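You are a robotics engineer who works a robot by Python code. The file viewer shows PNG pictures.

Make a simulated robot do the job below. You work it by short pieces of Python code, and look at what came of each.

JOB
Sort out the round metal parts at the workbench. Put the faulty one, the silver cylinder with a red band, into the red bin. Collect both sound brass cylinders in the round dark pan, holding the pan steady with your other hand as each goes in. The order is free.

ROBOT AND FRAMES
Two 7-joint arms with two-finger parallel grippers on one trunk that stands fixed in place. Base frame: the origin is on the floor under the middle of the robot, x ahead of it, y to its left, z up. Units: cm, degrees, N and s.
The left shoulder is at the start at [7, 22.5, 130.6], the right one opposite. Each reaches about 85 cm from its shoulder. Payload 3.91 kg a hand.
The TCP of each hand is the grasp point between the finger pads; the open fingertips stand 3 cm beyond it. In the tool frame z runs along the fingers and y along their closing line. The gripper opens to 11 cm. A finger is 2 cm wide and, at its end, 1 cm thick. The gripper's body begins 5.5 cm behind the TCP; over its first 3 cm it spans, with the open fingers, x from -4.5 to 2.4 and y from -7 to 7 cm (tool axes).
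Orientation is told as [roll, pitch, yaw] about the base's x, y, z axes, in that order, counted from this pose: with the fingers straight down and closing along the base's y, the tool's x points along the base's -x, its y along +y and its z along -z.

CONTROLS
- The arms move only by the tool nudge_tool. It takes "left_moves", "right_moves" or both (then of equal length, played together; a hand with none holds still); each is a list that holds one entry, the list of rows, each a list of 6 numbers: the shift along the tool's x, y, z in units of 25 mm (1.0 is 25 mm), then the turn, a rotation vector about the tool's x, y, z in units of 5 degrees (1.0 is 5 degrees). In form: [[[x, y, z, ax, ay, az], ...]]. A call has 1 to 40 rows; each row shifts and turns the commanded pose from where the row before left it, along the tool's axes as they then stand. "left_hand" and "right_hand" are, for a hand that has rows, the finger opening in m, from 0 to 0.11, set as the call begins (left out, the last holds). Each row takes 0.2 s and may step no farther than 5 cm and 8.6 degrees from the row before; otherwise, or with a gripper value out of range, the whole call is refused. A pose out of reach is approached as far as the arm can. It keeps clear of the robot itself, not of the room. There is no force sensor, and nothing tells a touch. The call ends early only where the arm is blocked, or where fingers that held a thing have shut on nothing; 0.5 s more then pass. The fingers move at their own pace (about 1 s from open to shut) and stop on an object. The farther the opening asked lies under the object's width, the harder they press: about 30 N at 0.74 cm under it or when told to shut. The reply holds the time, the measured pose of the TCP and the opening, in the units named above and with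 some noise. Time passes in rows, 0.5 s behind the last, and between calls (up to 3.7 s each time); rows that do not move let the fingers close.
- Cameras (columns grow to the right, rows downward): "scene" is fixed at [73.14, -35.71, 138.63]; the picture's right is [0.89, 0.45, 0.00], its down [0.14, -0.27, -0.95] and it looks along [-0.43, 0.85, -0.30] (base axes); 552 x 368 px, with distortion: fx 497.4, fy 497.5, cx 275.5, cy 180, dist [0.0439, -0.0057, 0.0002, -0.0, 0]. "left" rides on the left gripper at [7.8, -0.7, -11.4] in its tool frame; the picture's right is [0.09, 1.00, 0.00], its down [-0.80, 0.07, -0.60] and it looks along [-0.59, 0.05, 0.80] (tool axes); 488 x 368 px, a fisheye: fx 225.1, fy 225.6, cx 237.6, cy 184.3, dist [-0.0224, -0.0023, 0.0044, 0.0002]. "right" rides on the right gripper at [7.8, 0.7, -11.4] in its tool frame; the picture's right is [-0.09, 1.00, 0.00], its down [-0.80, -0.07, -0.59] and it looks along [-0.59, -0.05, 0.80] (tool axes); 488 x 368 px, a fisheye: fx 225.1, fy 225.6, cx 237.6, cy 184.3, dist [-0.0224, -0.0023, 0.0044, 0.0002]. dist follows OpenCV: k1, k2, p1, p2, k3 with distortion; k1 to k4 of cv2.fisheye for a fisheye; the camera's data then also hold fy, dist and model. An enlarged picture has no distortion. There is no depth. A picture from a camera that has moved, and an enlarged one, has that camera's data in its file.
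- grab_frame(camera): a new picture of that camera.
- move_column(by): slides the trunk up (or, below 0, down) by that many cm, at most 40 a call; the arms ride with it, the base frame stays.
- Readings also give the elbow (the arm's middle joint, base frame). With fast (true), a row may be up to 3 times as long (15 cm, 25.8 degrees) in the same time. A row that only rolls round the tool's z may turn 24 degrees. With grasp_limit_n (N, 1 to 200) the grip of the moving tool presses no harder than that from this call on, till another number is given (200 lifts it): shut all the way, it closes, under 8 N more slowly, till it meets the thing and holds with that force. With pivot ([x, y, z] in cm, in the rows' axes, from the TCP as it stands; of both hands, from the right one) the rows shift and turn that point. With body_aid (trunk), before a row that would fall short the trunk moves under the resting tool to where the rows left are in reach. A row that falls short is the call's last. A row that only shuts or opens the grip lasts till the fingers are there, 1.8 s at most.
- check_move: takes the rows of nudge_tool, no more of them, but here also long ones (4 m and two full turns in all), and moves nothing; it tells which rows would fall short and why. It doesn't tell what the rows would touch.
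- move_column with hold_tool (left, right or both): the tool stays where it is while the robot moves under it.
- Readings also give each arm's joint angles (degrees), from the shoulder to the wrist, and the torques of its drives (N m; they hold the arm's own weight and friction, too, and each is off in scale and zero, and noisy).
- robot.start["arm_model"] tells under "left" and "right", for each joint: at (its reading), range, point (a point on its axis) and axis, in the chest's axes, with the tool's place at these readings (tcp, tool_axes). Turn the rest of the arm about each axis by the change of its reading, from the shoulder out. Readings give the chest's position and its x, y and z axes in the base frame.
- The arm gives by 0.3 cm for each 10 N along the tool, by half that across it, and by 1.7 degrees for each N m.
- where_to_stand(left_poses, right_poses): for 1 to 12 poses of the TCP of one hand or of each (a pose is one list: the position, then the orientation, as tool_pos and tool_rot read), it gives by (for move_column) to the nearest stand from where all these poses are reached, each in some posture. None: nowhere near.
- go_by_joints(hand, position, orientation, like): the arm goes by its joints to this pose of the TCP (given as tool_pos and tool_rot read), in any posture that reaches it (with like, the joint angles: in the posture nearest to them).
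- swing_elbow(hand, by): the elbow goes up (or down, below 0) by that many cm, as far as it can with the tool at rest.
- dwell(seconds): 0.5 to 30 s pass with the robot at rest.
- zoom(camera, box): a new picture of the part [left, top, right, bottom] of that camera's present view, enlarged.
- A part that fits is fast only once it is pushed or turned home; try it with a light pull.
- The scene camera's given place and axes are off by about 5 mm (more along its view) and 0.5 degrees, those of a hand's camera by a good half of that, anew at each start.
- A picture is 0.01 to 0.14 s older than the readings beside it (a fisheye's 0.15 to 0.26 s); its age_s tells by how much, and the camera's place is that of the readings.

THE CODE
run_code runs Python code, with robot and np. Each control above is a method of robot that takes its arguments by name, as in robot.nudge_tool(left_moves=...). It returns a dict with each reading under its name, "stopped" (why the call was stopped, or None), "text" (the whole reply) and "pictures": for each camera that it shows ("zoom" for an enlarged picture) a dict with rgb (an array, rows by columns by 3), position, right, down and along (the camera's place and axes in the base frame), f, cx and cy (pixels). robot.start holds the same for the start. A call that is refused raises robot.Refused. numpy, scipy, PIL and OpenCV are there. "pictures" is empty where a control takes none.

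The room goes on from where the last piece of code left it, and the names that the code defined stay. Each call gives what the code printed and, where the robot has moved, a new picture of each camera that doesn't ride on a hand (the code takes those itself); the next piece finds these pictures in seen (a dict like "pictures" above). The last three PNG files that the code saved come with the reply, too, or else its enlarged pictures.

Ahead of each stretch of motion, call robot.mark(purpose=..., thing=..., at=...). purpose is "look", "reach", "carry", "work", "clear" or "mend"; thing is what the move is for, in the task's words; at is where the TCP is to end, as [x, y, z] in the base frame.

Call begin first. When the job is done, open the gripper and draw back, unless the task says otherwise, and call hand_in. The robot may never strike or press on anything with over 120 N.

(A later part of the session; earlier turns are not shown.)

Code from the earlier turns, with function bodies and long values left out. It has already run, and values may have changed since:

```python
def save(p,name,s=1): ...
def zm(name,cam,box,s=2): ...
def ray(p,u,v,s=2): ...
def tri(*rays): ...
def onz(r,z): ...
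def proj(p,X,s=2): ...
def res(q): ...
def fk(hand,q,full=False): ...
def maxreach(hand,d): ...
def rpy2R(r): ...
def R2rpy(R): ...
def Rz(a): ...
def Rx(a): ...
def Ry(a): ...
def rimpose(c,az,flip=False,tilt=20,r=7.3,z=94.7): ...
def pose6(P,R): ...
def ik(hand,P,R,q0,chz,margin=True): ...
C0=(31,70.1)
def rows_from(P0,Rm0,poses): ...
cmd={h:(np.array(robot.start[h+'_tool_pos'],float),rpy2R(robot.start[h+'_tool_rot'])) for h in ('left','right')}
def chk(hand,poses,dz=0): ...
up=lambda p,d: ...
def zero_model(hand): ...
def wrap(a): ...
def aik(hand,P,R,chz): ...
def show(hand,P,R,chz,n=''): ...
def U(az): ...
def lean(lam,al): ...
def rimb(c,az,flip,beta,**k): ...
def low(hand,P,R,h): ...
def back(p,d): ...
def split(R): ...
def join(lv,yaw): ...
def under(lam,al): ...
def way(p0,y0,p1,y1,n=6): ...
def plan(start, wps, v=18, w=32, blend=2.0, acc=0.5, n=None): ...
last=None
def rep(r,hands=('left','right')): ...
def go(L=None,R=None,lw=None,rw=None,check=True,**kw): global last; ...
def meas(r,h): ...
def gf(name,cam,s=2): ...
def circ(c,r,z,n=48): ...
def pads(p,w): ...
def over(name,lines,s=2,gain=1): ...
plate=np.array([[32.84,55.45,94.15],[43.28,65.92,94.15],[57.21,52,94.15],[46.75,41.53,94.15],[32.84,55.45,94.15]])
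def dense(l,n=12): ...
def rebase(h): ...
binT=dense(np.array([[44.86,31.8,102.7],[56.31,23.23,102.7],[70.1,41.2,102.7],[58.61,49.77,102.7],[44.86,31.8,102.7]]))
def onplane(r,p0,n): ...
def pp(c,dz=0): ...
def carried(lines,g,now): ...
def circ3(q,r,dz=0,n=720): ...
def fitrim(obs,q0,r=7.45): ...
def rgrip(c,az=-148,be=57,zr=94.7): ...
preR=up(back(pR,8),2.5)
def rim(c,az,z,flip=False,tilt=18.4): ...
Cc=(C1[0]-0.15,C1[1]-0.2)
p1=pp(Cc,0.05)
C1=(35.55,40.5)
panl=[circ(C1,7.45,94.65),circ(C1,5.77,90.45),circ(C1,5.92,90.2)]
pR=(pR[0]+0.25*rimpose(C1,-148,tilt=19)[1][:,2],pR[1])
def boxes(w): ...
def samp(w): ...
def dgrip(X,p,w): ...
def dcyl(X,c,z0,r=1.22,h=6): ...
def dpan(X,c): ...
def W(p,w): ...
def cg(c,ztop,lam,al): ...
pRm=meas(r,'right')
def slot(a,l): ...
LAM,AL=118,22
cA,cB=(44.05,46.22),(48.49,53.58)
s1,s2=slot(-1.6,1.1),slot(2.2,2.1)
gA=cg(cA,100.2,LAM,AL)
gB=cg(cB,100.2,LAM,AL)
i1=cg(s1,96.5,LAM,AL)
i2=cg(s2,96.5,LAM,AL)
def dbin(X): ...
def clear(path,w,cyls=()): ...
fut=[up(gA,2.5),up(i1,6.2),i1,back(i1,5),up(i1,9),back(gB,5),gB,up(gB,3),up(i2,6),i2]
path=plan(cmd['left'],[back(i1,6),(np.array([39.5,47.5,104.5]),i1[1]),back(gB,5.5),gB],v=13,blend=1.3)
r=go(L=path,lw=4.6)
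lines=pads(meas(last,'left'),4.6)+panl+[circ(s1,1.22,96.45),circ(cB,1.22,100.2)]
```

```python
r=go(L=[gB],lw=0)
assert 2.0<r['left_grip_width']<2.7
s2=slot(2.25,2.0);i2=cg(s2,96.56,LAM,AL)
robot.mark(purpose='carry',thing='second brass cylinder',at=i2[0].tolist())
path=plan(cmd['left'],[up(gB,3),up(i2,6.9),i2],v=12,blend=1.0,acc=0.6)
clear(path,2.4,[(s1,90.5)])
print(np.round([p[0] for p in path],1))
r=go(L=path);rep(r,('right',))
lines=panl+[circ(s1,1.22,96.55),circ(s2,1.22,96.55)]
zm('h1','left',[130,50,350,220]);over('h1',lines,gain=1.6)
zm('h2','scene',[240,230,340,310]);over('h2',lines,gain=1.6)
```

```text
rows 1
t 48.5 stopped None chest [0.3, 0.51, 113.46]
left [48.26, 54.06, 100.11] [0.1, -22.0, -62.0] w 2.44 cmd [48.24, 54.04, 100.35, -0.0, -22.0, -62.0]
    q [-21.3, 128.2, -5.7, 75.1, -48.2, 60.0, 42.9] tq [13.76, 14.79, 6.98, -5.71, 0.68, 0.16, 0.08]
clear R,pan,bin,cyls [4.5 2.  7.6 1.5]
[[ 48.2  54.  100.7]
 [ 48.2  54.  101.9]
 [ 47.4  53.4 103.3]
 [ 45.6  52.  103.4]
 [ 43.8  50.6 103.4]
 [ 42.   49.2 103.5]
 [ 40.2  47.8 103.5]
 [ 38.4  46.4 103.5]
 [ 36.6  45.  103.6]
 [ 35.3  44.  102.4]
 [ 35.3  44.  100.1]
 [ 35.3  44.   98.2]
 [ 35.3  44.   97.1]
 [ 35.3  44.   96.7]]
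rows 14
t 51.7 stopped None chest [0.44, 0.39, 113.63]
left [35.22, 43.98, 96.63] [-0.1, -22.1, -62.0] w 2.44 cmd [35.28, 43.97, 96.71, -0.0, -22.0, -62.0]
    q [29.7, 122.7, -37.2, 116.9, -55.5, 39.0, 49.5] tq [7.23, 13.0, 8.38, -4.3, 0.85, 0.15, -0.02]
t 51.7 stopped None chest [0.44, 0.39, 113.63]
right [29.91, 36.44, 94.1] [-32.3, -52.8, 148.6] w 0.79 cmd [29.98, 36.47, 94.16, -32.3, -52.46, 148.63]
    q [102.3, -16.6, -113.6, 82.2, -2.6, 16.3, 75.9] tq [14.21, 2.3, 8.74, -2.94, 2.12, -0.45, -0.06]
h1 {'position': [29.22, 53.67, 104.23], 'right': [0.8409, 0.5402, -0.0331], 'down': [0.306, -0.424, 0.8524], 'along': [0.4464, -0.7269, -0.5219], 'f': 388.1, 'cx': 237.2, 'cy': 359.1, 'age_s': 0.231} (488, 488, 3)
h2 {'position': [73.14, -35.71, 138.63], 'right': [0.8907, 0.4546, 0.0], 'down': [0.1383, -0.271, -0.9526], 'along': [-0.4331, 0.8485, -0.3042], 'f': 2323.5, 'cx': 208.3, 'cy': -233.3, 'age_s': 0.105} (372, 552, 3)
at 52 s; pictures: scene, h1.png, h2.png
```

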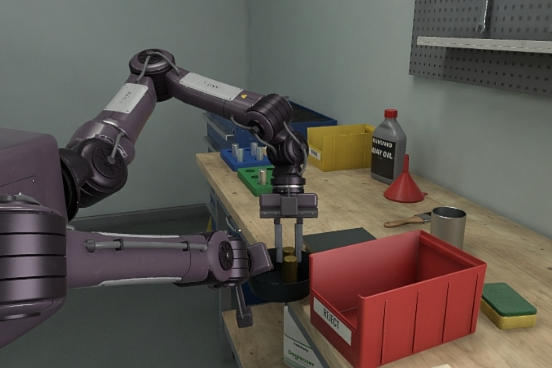

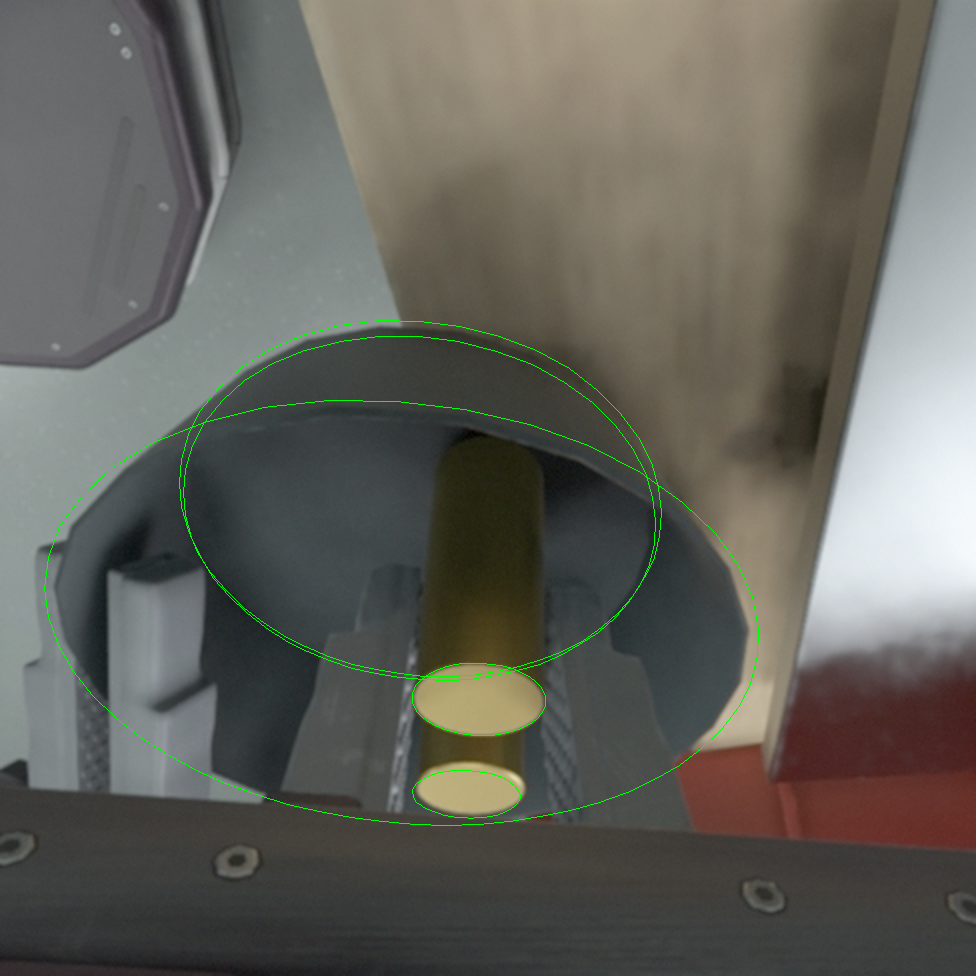

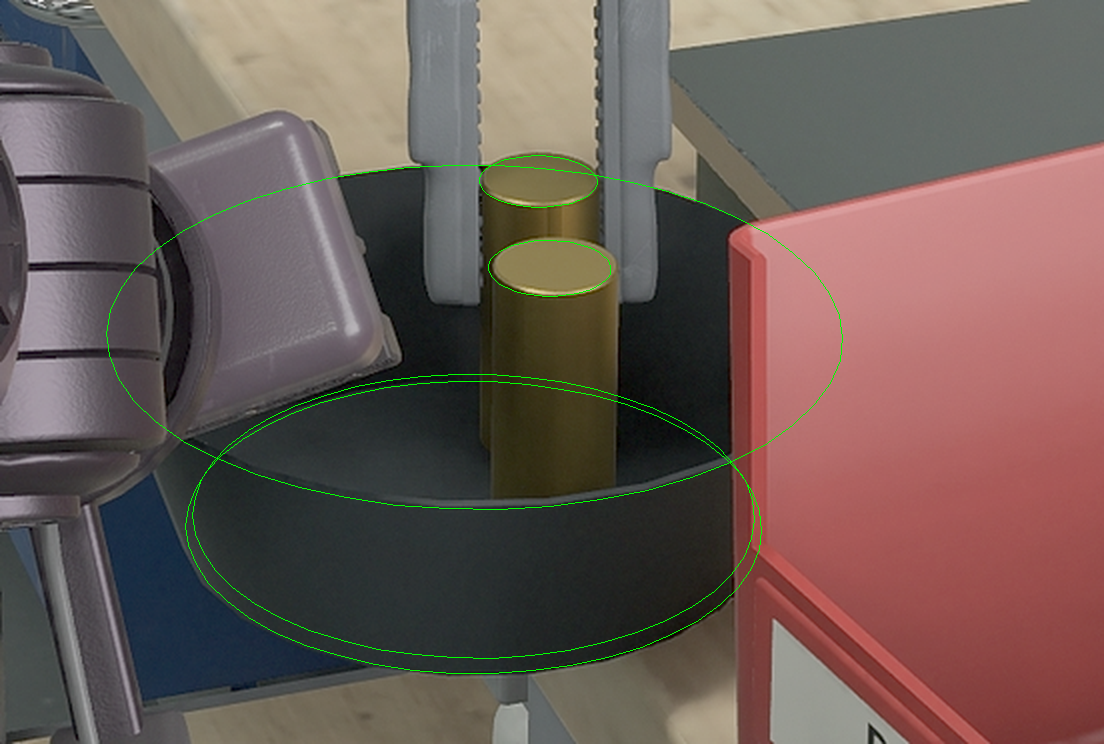

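```python
robot.mark(purpose='clear',thing='second brass cylinder',at=back(i2,5)[0].tolist())
r=go(L=[i2],lw=3.6)
p1b=back(p1,-0.15)
path=plan(cmd['left'],[back(i2,5.5),back(p1b,7)],v=12,w=38,blend=1.2)
clear(path,3.6,[(s1,90.55),(s2,90.55)])
robot.mark(purpose='reach',thing='round dark pan',at=p1b[0].tolist())
r=go(L=path)
zm('h1','left',[100,40,320,230]);over('h1',lines,gain=1.6)
zm('h2','scene',[230,200,340,310]);over('h2',lines,gain=1.6)
```

```text
rows 1
t 52.5 stopped None chest [0.43, 0.37, 113.63]
left [35.27, 43.96, 96.63] [-0.1, -22.1, -62.0] w 3.65 cmd [35.28, 43.97, 96.71, -0.0, -22.0, -62.0]
    q [29.4, 122.5, -37.0, 116.8, -55.6, 39.0, 49.5] tq [7.19, 12.06, 8.15, -4.16, 0.85, 0.0, 0.08]
clear R,pan,bin,cyls [ 4.1  1.6 11.7  1.9  0.6]
rows 19
t 56.6 stopped None chest [0.25, 0.35, 113.72]
left [29.05, 47.23, 100.86] [-18.3, -0.1, 41.9] w 3.65 cmd [29.18, 47.17, 101.0, -18.4, 0.0, 42.0]
    q [48.8, 130.4, -45.2, 121.2, -68.9, 39.0, 143.2] tq [3.36, 9.63, 7.95, -4.41, 0.6, 0.13, 0.06]
h1 {'position': [21.4, 44.04, 111.89], 'right': [-0.6984, 0.6444, -0.3117], 'down': [0.4251, 0.7238, 0.5435], 'along': [0.5758, 0.247, -0.7793], 'f': 367.0, 'cx': 319.4, 'cy': 367.2, 'age_s': 0.217} (488, 488, 3)
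h2 {'position': [73.14, -35.71, 138.63], 'right': [0.8907, 0.4546, 0.0], 'down': [0.1383, -0.271, -0.9526], 'along': [-0.4331, 0.8485, -0.3042], 'f': 1688.9, 'cx': 243.6, 'cy': -67.9, 'age_s': 0.057} (372, 552, 3)
at 57 s; pictures: scene, h1.png, h2.png
```

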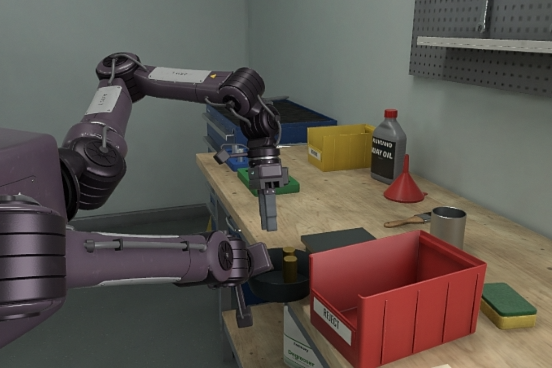

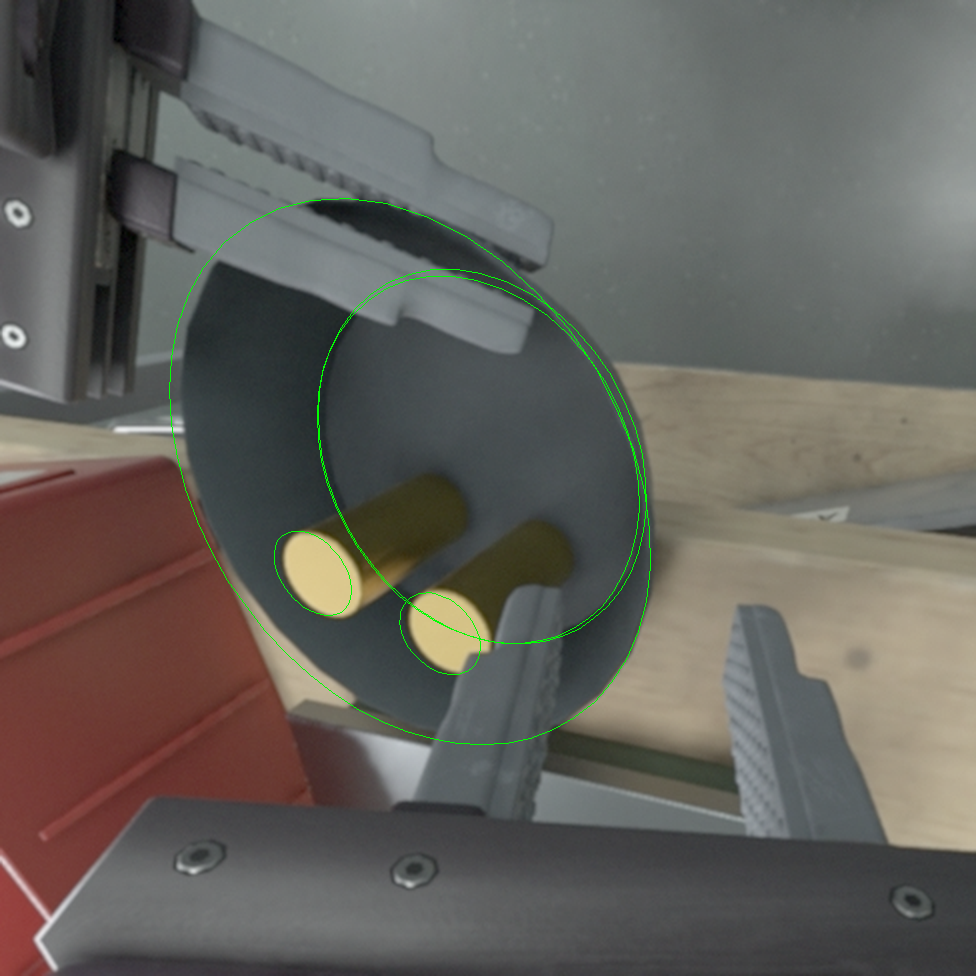

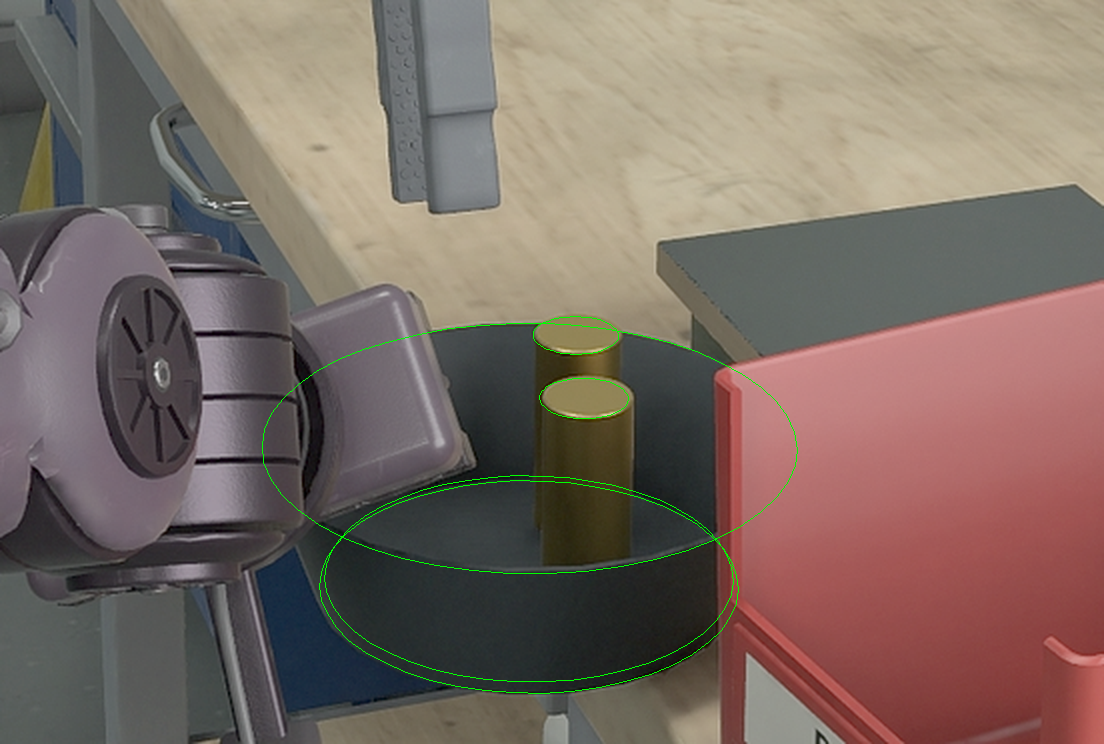

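```python
path=plan(cmd['left'],[p1b],v=8)
clear(path,2.4,[(s1,90.55),(s2,90.55)])
r=go(L=path,lw=2.4)
zm('h1','left',[100,40,320,230]);over('h1',lines,gain=1.6)
zm('h2','scene',[240,230,340,310]);over('h2',lines,gain=1.6)
```

```text
clear R,pan,bin,cyls [ 3.6  0.9 14.4  4.4  0.9]
rows 7
t 58.5 stopped None chest [0.26, 0.34, 113.72]
left [30.78, 45.48, 94.21] [-18.3, 0.0, 41.9] w 2.45 cmd [30.65, 45.53, 94.36, -18.4, 0.0, 42.0]
    q [49.0, 124.4, -54.5, 124.1, -61.2, 28.3, 147.1] tq [3.61, 9.52, 8.52, -3.19, 0.65, -0.02, 0.09]
h1 {'position': [22.97, 42.37, 105.06], 'right': [-0.6985, 0.6446, -0.3107], 'down': [0.4275, 0.7242, 0.5413], 'along': [0.5738, 0.2453, -0.7814], 'f': 367.0, 'cx': 319.4, 'cy': 367.2, 'age_s': 0.228} (488, 488, 3)
h2 {'position': [73.14, -35.71, 138.63], 'right': [0.8907, 0.4546, 0.0], 'down': [0.1383, -0.271, -0.9526], 'along': [-0.4331, 0.8485, -0.3042], 'f': 2323.5, 'cx': 208.3, 'cy': -233.3, 'age_s': 0.102} (372, 552, 3)
at 58 s; pictures: scene, h1.png, h2.png
```

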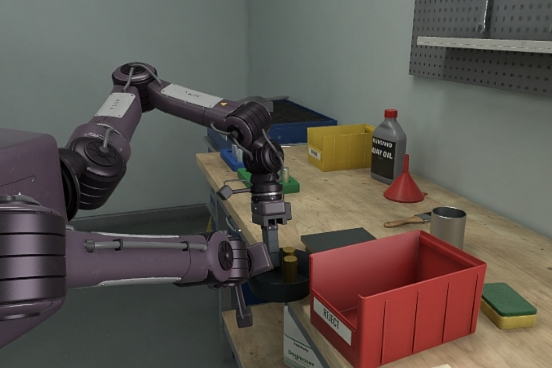

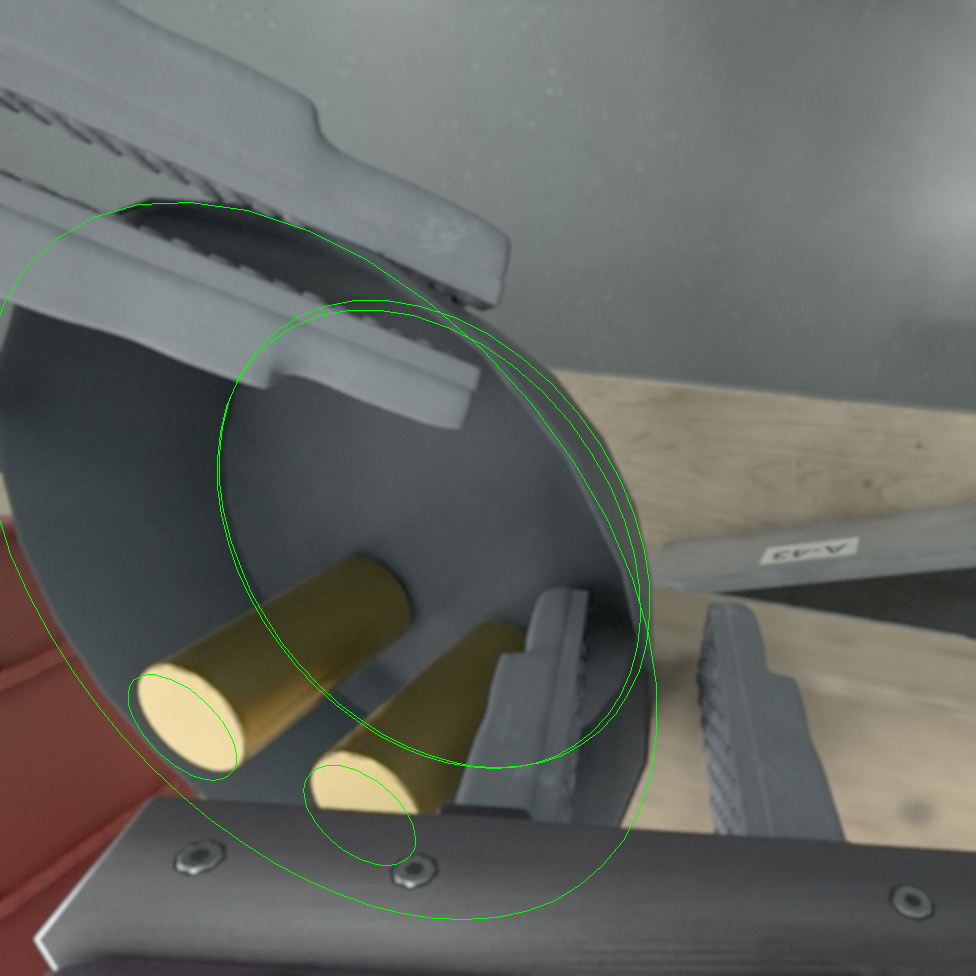

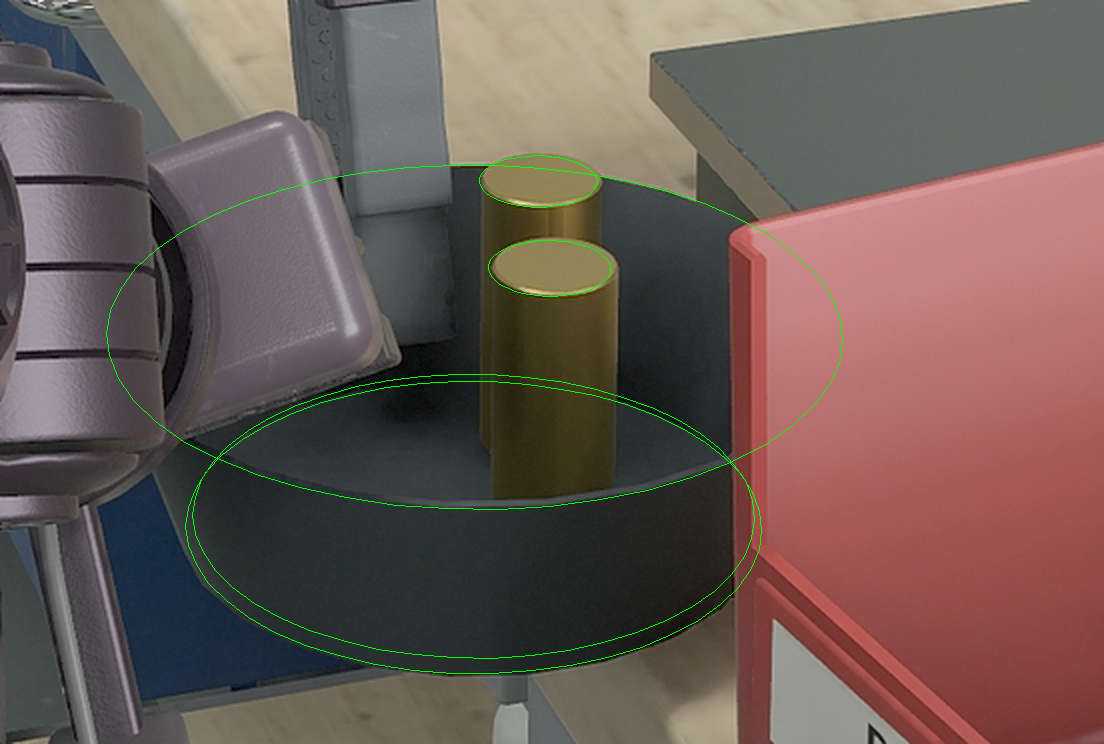

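```python
r=go(L=[p1b],lw=0)
assert 0.12<r['left_grip_width']<0.5
robot.mark(purpose='clear',thing='round dark pan',at=preR[0].tolist())
r=go(R=[pR],rw=3.6);rep(r,('left',))
zm('h1','left',[100,40,320,230]);over('h1',lines,gain=1.6)
zm('h2','scene',[240,230,340,310]);over('h2',lines,gain=1.6)
```

```text
rows 1
t 59.4 stopped None chest [0.28, 0.32, 113.72]
left [30.81, 45.46, 94.2] [-18.2, -0.2, 41.7] w 0.26 cmd [30.65, 45.53, 94.36, -18.4, 0.0, 42.0]
    q [49.1, 124.4, -54.6, 124.2, -61.0, 28.2, 147.0] tq [3.15, 10.75, 7.47, -3.56, 0.45, -0.25, 0.12]
rows 1
t 60.2 stopped None chest [0.26, 0.3, 113.72]
right [29.88, 36.45, 94.18] [-32.9, -52.6, 149.0] w 3.57 cmd [29.98, 36.47, 94.16, -32.3, -52.46, 148.63]
    q [102.4, -16.7, -113.6, 82.2, -2.6, 16.2, 75.7] tq [14.42, 2.54, 8.0, -2.38, 1.72, -0.28, 0.05]
t 60.2 stopped None chest [0.26, 0.3, 113.72]
left [30.77, 45.49, 94.2] [-18.1, -0.4, 41.9] w 0.25 cmd [30.65, 45.53, 94.36, -18.4, 0.0, 42.0]
    q [49.1, 124.5, -54.7, 124.4, -60.9, 28.0, 147.0] tq [3.55, 10.23, 7.8, -3.69, 0.35, 0.14, 0.18]
h1 {'position': [22.86, 42.27, 105.11], 'right': [-0.6952, 0.6476, -0.3118], 'down': [0.4252, 0.7204, 0.548], 'along': [0.5796, 0.2483, -0.7761], 'f': 367.0, 'cx': 319.4, 'cy': 367.2, 'age_s': 0.207} (488, 488, 3)
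h2 {'position': [73.14, -35.71, 138.63], 'right': [0.8907, 0.4546, 0.0], 'down': [0.1383, -0.271, -0.9526], 'along': [-0.4331, 0.8485, -0.3042], 'f': 2323.5, 'cx': 208.3, 'cy': -233.3, 'age_s': 0.114} (372, 552, 3)
at 60 s; pictures: scene, h1.png, h2.png
```

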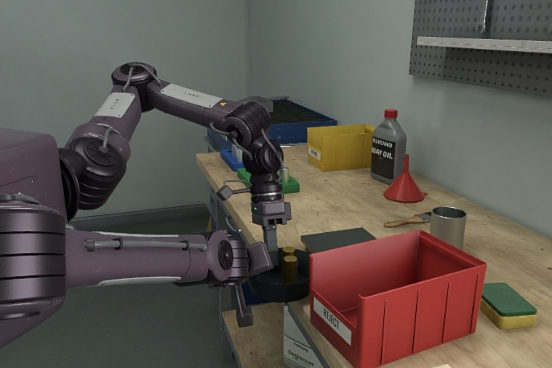

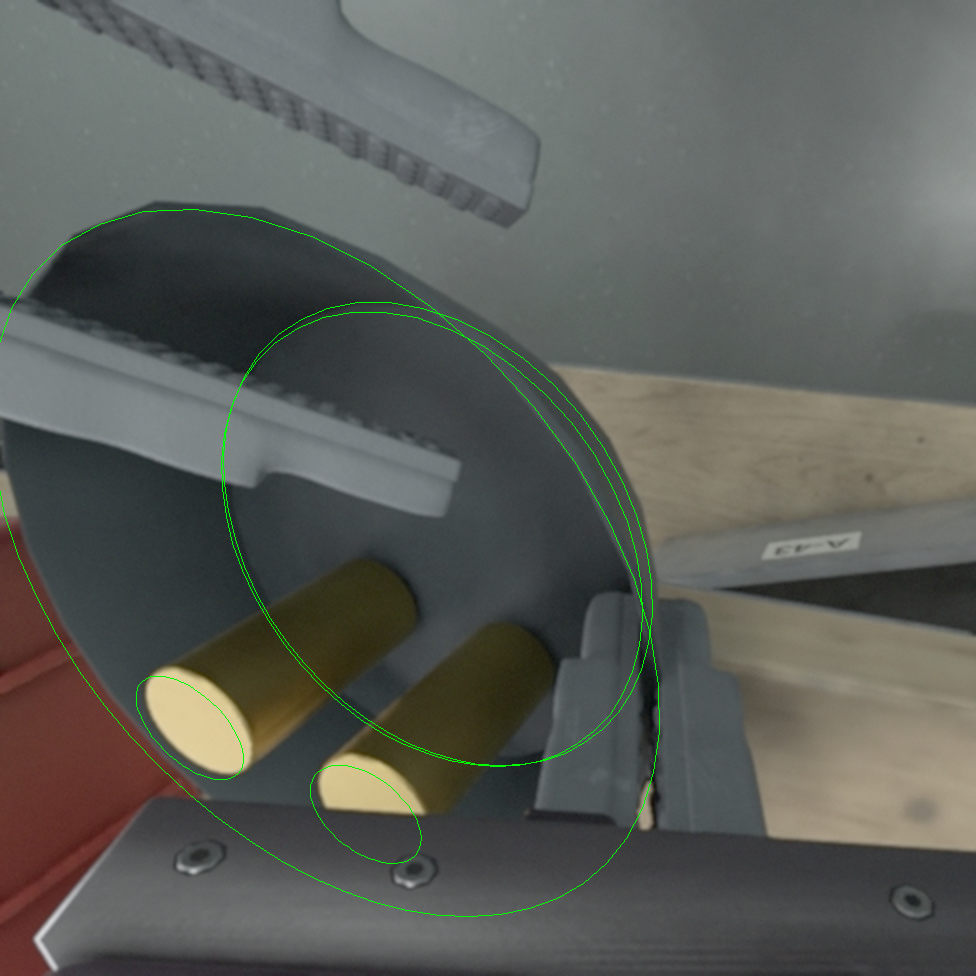

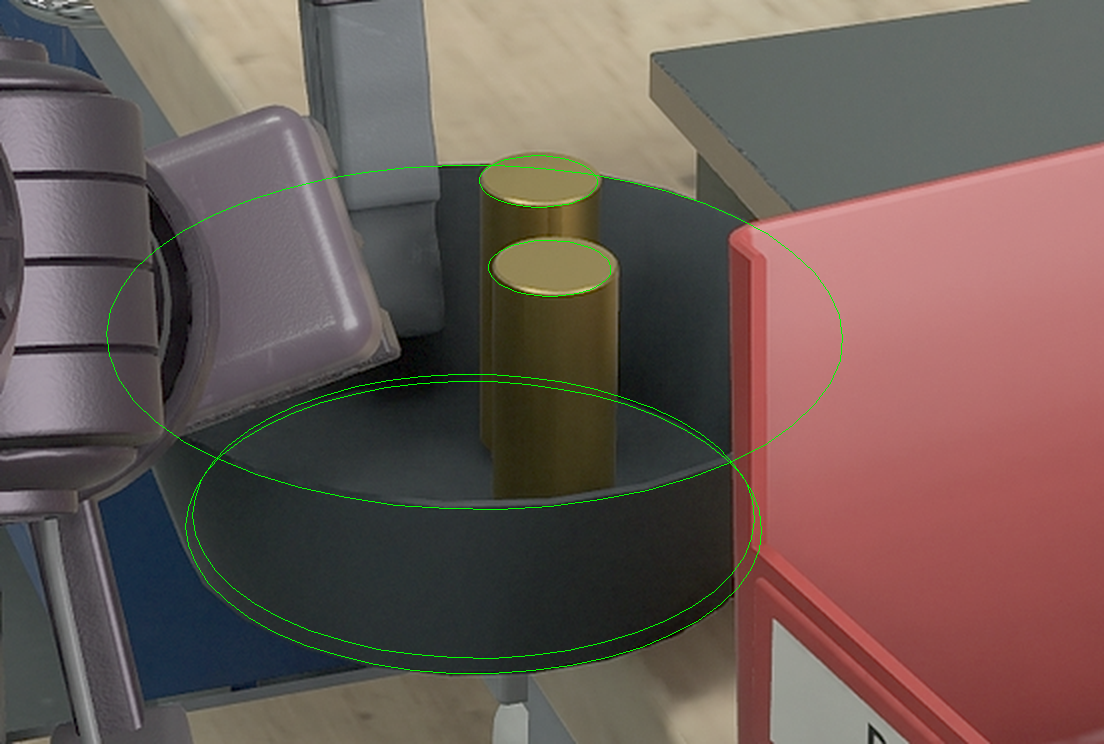

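```python
go(R=plan(cmd['right'],[preR],v=11))
def pq(c,dz=0): return (p1b[0]+[c[0]-Cc[0],c[1]-Cc[1],dz],p1b[1])
Ce=(C0[0]-0.15,C0[1]-0.2);pe=pq(Ce,0.0)
pathL=plan(cmd['left'],[pq((Cc[0]-0.3,Cc[1]+0.3),0.9),pq((26.3,49.2),0.9),pq((24.1,52.3),0.9),pq((23.4,55.45),0.9),pq((23.8,58.8),0.9),pq((25.5,63),0.9),pq((Ce[0]-0.3,Ce[1]-0.35),0.9),pe],v=7,blend=0.8,acc=1.0)
homeR=(np.array([36,17,106.]),preR[1])
robot.mark(purpose='carry',thing='round dark pan with both brass cylinders',at=pe[0].tolist())
go(L=pathL,R=plan(cmd['right'],[homeR],v=9),rw=11)
d=np.array([Ce[0]-Cc[0],Ce[1]-Cc[1],0])
lines2=[l+d for l in lines]
zm('h1','left',[100,40,320,230]);over('h1',lines2,gain=1.6)
zm('h2','scene',[270,170,380,245]);over('h2',[circ(C0,7.41,94.7)],gain=1.6)
```

```text
rows 7
t 61.9 stopped None chest [0.26, 0.2, 113.46]
right [32.24, 29.77, 101.13] [-32.9, -52.6, 149.0] w 3.57 cmd [32.31, 29.88, 101.02, -32.3, -52.46, 148.63]
    q [111.3, -2.2, -109.8, 94.9, -4.1, 20.3, 78.4] tq [14.93, 2.33, 8.11, -3.32, 1.69, -0.21, 0.06]
rows 32
t 69.2 stopped None chest [0.37, 0.46, 113.52]
left [26.17, 75.28, 94.12] [-18.3, 0.0, 41.9] w 0.25 cmd [26.05, 75.23, 94.36, -18.4, 0.0, 42.0]
    q [-7.0, 114.5, -44.1, 51.4, -54.2, 68.2, 104.5] tq [8.16, 24.51, 5.97, -7.88, 0.45, 0.9, 0.07]
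right [36.02, 17.19, 106.02] [-32.4, -52.6, 148.6] w 10.95 cmd [36.0, 17.0, 106.0, -32.3, -52.46, 148.63]
    q [118.8, 21.7, -112.2, 109.2, -4.8, 30.9, 75.7] tq [14.76, 0.73, 7.71, -3.16, 1.7, -0.17, 0.03]
h1 {'position': [18.31, 72.15, 105.23], 'right': [-0.6964, 0.6455, -0.3137], 'down': [0.4264, 0.7238, 0.5426], 'along': [0.5773, 0.2441, -0.7792], 'f': 367.0, 'cx': 319.4, 'cy': 367.2, 'age_s': 0.215} (488, 488, 3)
h2 {'position': [73.14, -35.71, 138.63], 'right': [0.8907, 0.4546, 0.0], 'down': [0.1383, -0.271, -0.9526], 'along': [-0.4331, 0.8485, -0.3042], 'f': 2472.0, 'cx': 30.5, 'cy': 49.5, 'age_s': 0.089} (372, 552, 3)
at 69 s; pictures: scene, h1.png, h2.png
```

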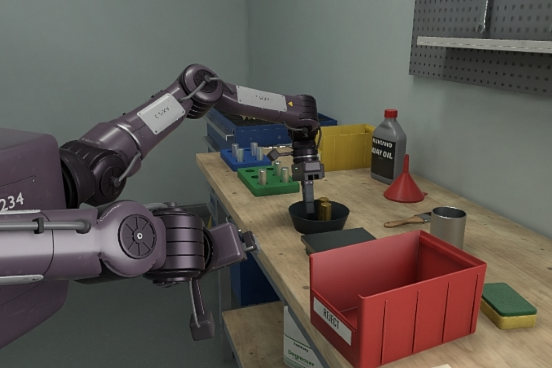

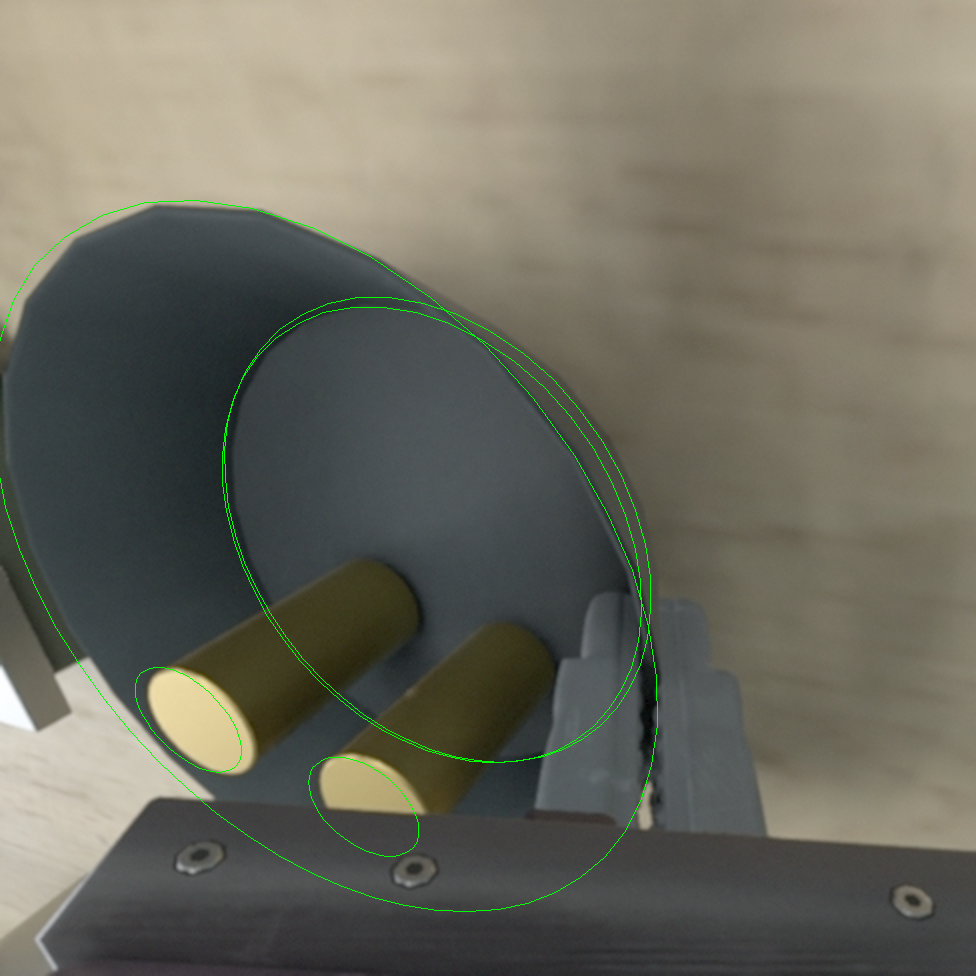

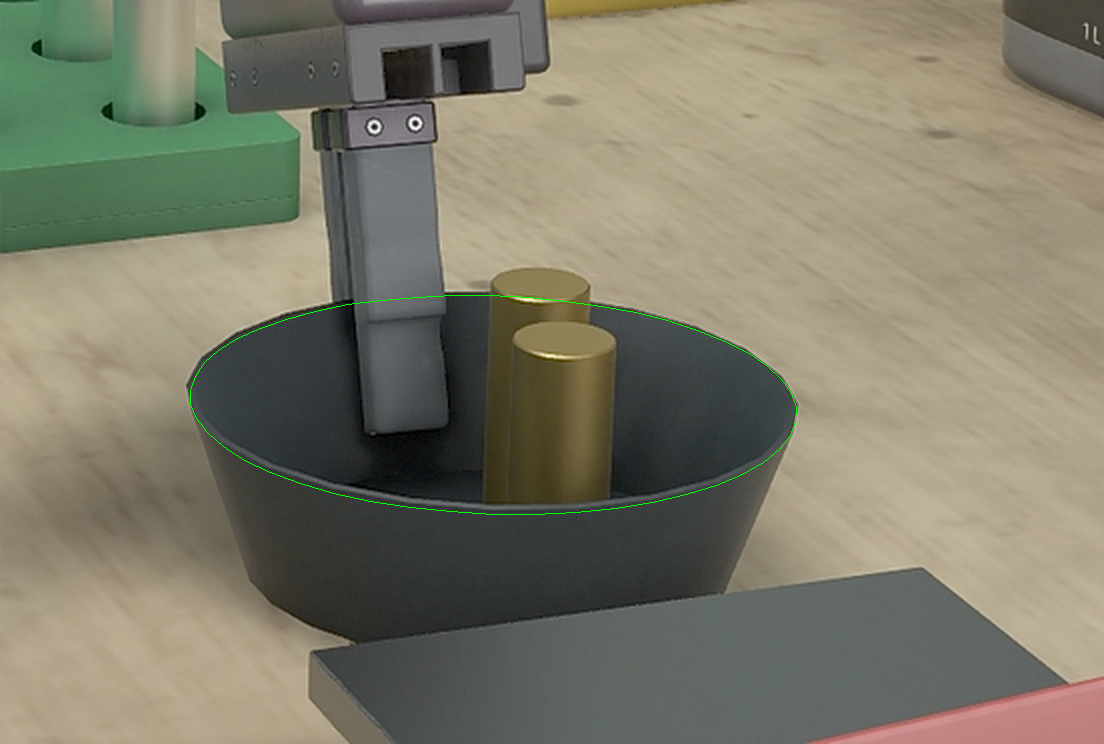

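```python
endL=(np.array([27,66,113.]),join(np.zeros(3),30))
robot.mark(purpose='clear',thing='round dark pan',at=endL[0].tolist())
go(L=[pe],lw=2.4)
go(L=plan(cmd['left'],[back(pe,7.5)],v=10))
go(L=plan(cmd['left'],[endL],v=16),lw=11)
gf('k1','left');gf('k3','right')
zm('k2','scene',[215,100,552,368]);over('k2',[binT,circ(C0,7.41,94.7),dense(plate)])
```

```text
rows 1
t 70.9 stopped None chest [0.36, 0.26, 113.52]
left [26.13, 75.25, 94.14] [-18.4, 0.1, 41.9] w 2.36 cmd [26.05, 75.23, 94.36, -18.4, 0.0, 42.0]
    q [-7.7, 114.4, -43.9, 51.0, -53.9, 68.6, 104.6] tq [6.63, 20.41, 3.97, -6.98, 0.34, 0.2, 0.08]
rows 7
t 72.7 stopped None chest [0.36, 0.27, 113.52]
left [24.34, 77.07, 101.27] [-18.4, 0.1, 41.9] w 2.36 cmd [24.47, 76.99, 101.47, -18.4, 0.0, 42.0]
    q [-14.3, 120.1, -48.6, 43.9, -51.3, 83.4, 103.6] tq [7.35, 21.08, 2.67, -7.55, 0.28, 0.11, 0.04]
rows 8
t 74.9 stopped None chest [0.35, 0.26, 113.58]
left [26.93, 66.07, 112.9] [0.0, 0.0, 29.8] w 10.99 cmd [27.0, 66.0, 113.0, 0.0, 0.0, 30.0]
    q [-0.2, 147.5, -41.4, 77.1, -67.7, 64.3, 97.7] tq [7.15, 15.94, 3.67, -8.14, 0.22, -0.11, 0.06]
k2 {'position': [73.14, -35.71, 138.63], 'right': [0.8907, 0.4546, 0.0], 'down': [0.1383, -0.271, -0.9526], 'along': [-0.4331, 0.8485, -0.3042], 'f': 694.8, 'cx': 162.0, 'cy': 111.4, 'age_s': 0.106} (372, 552, 3)
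at 75 s; pictures: scene, k1.png, k3.png, k2.png
```

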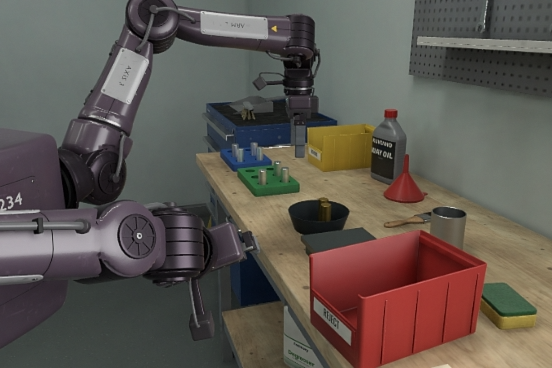

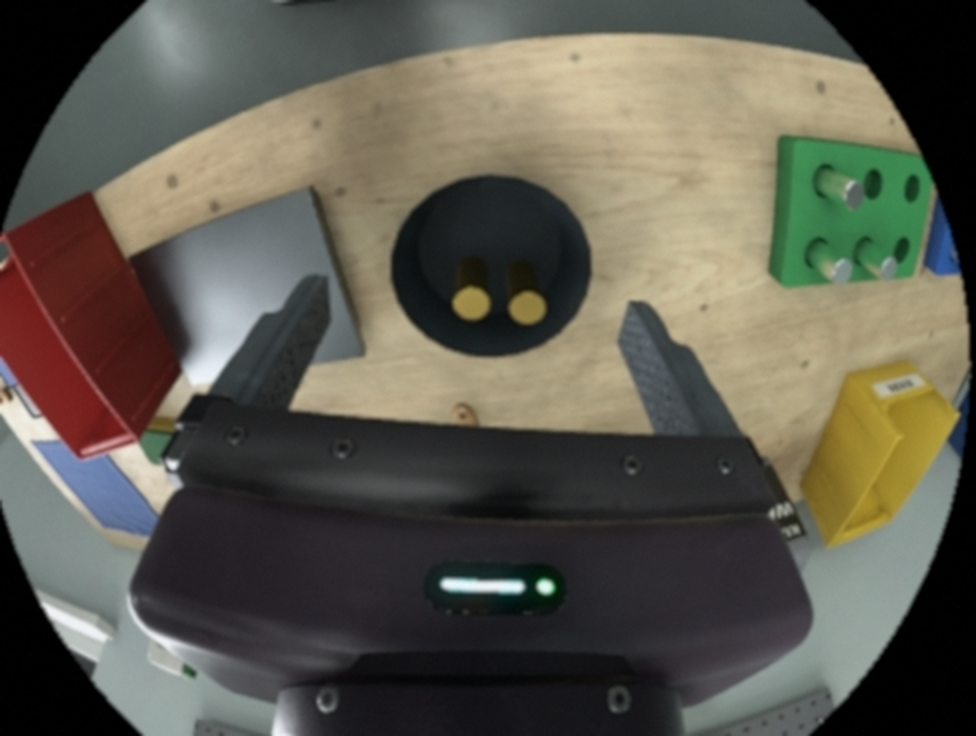

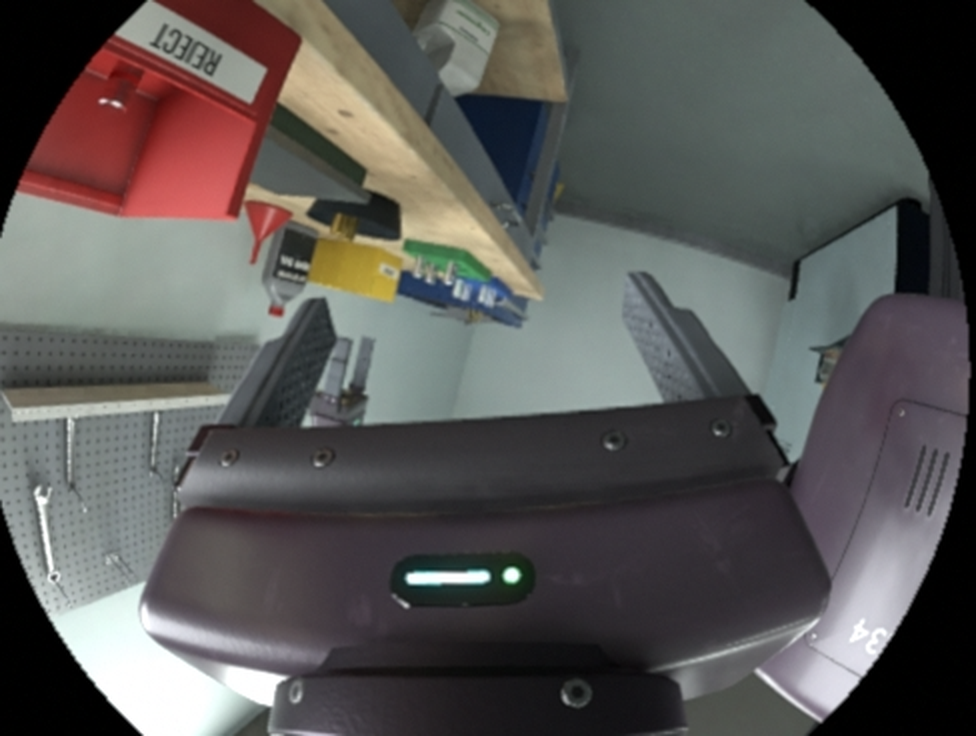

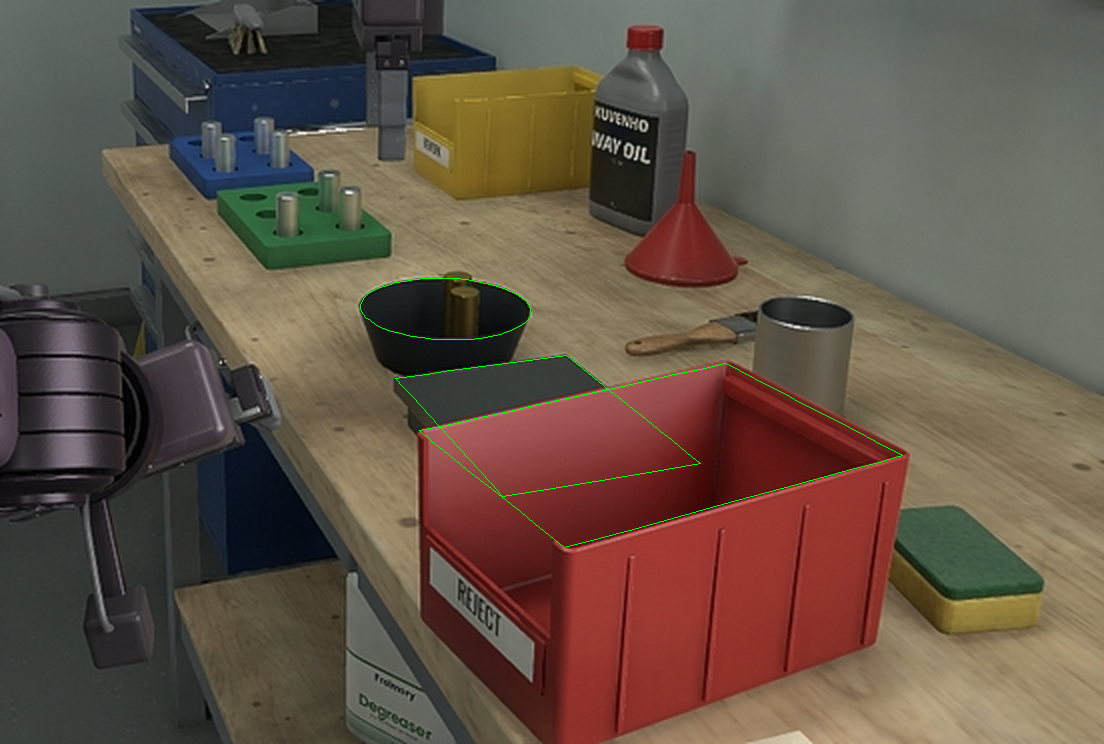

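Request:
hand_in()

```text
Handed in.
```

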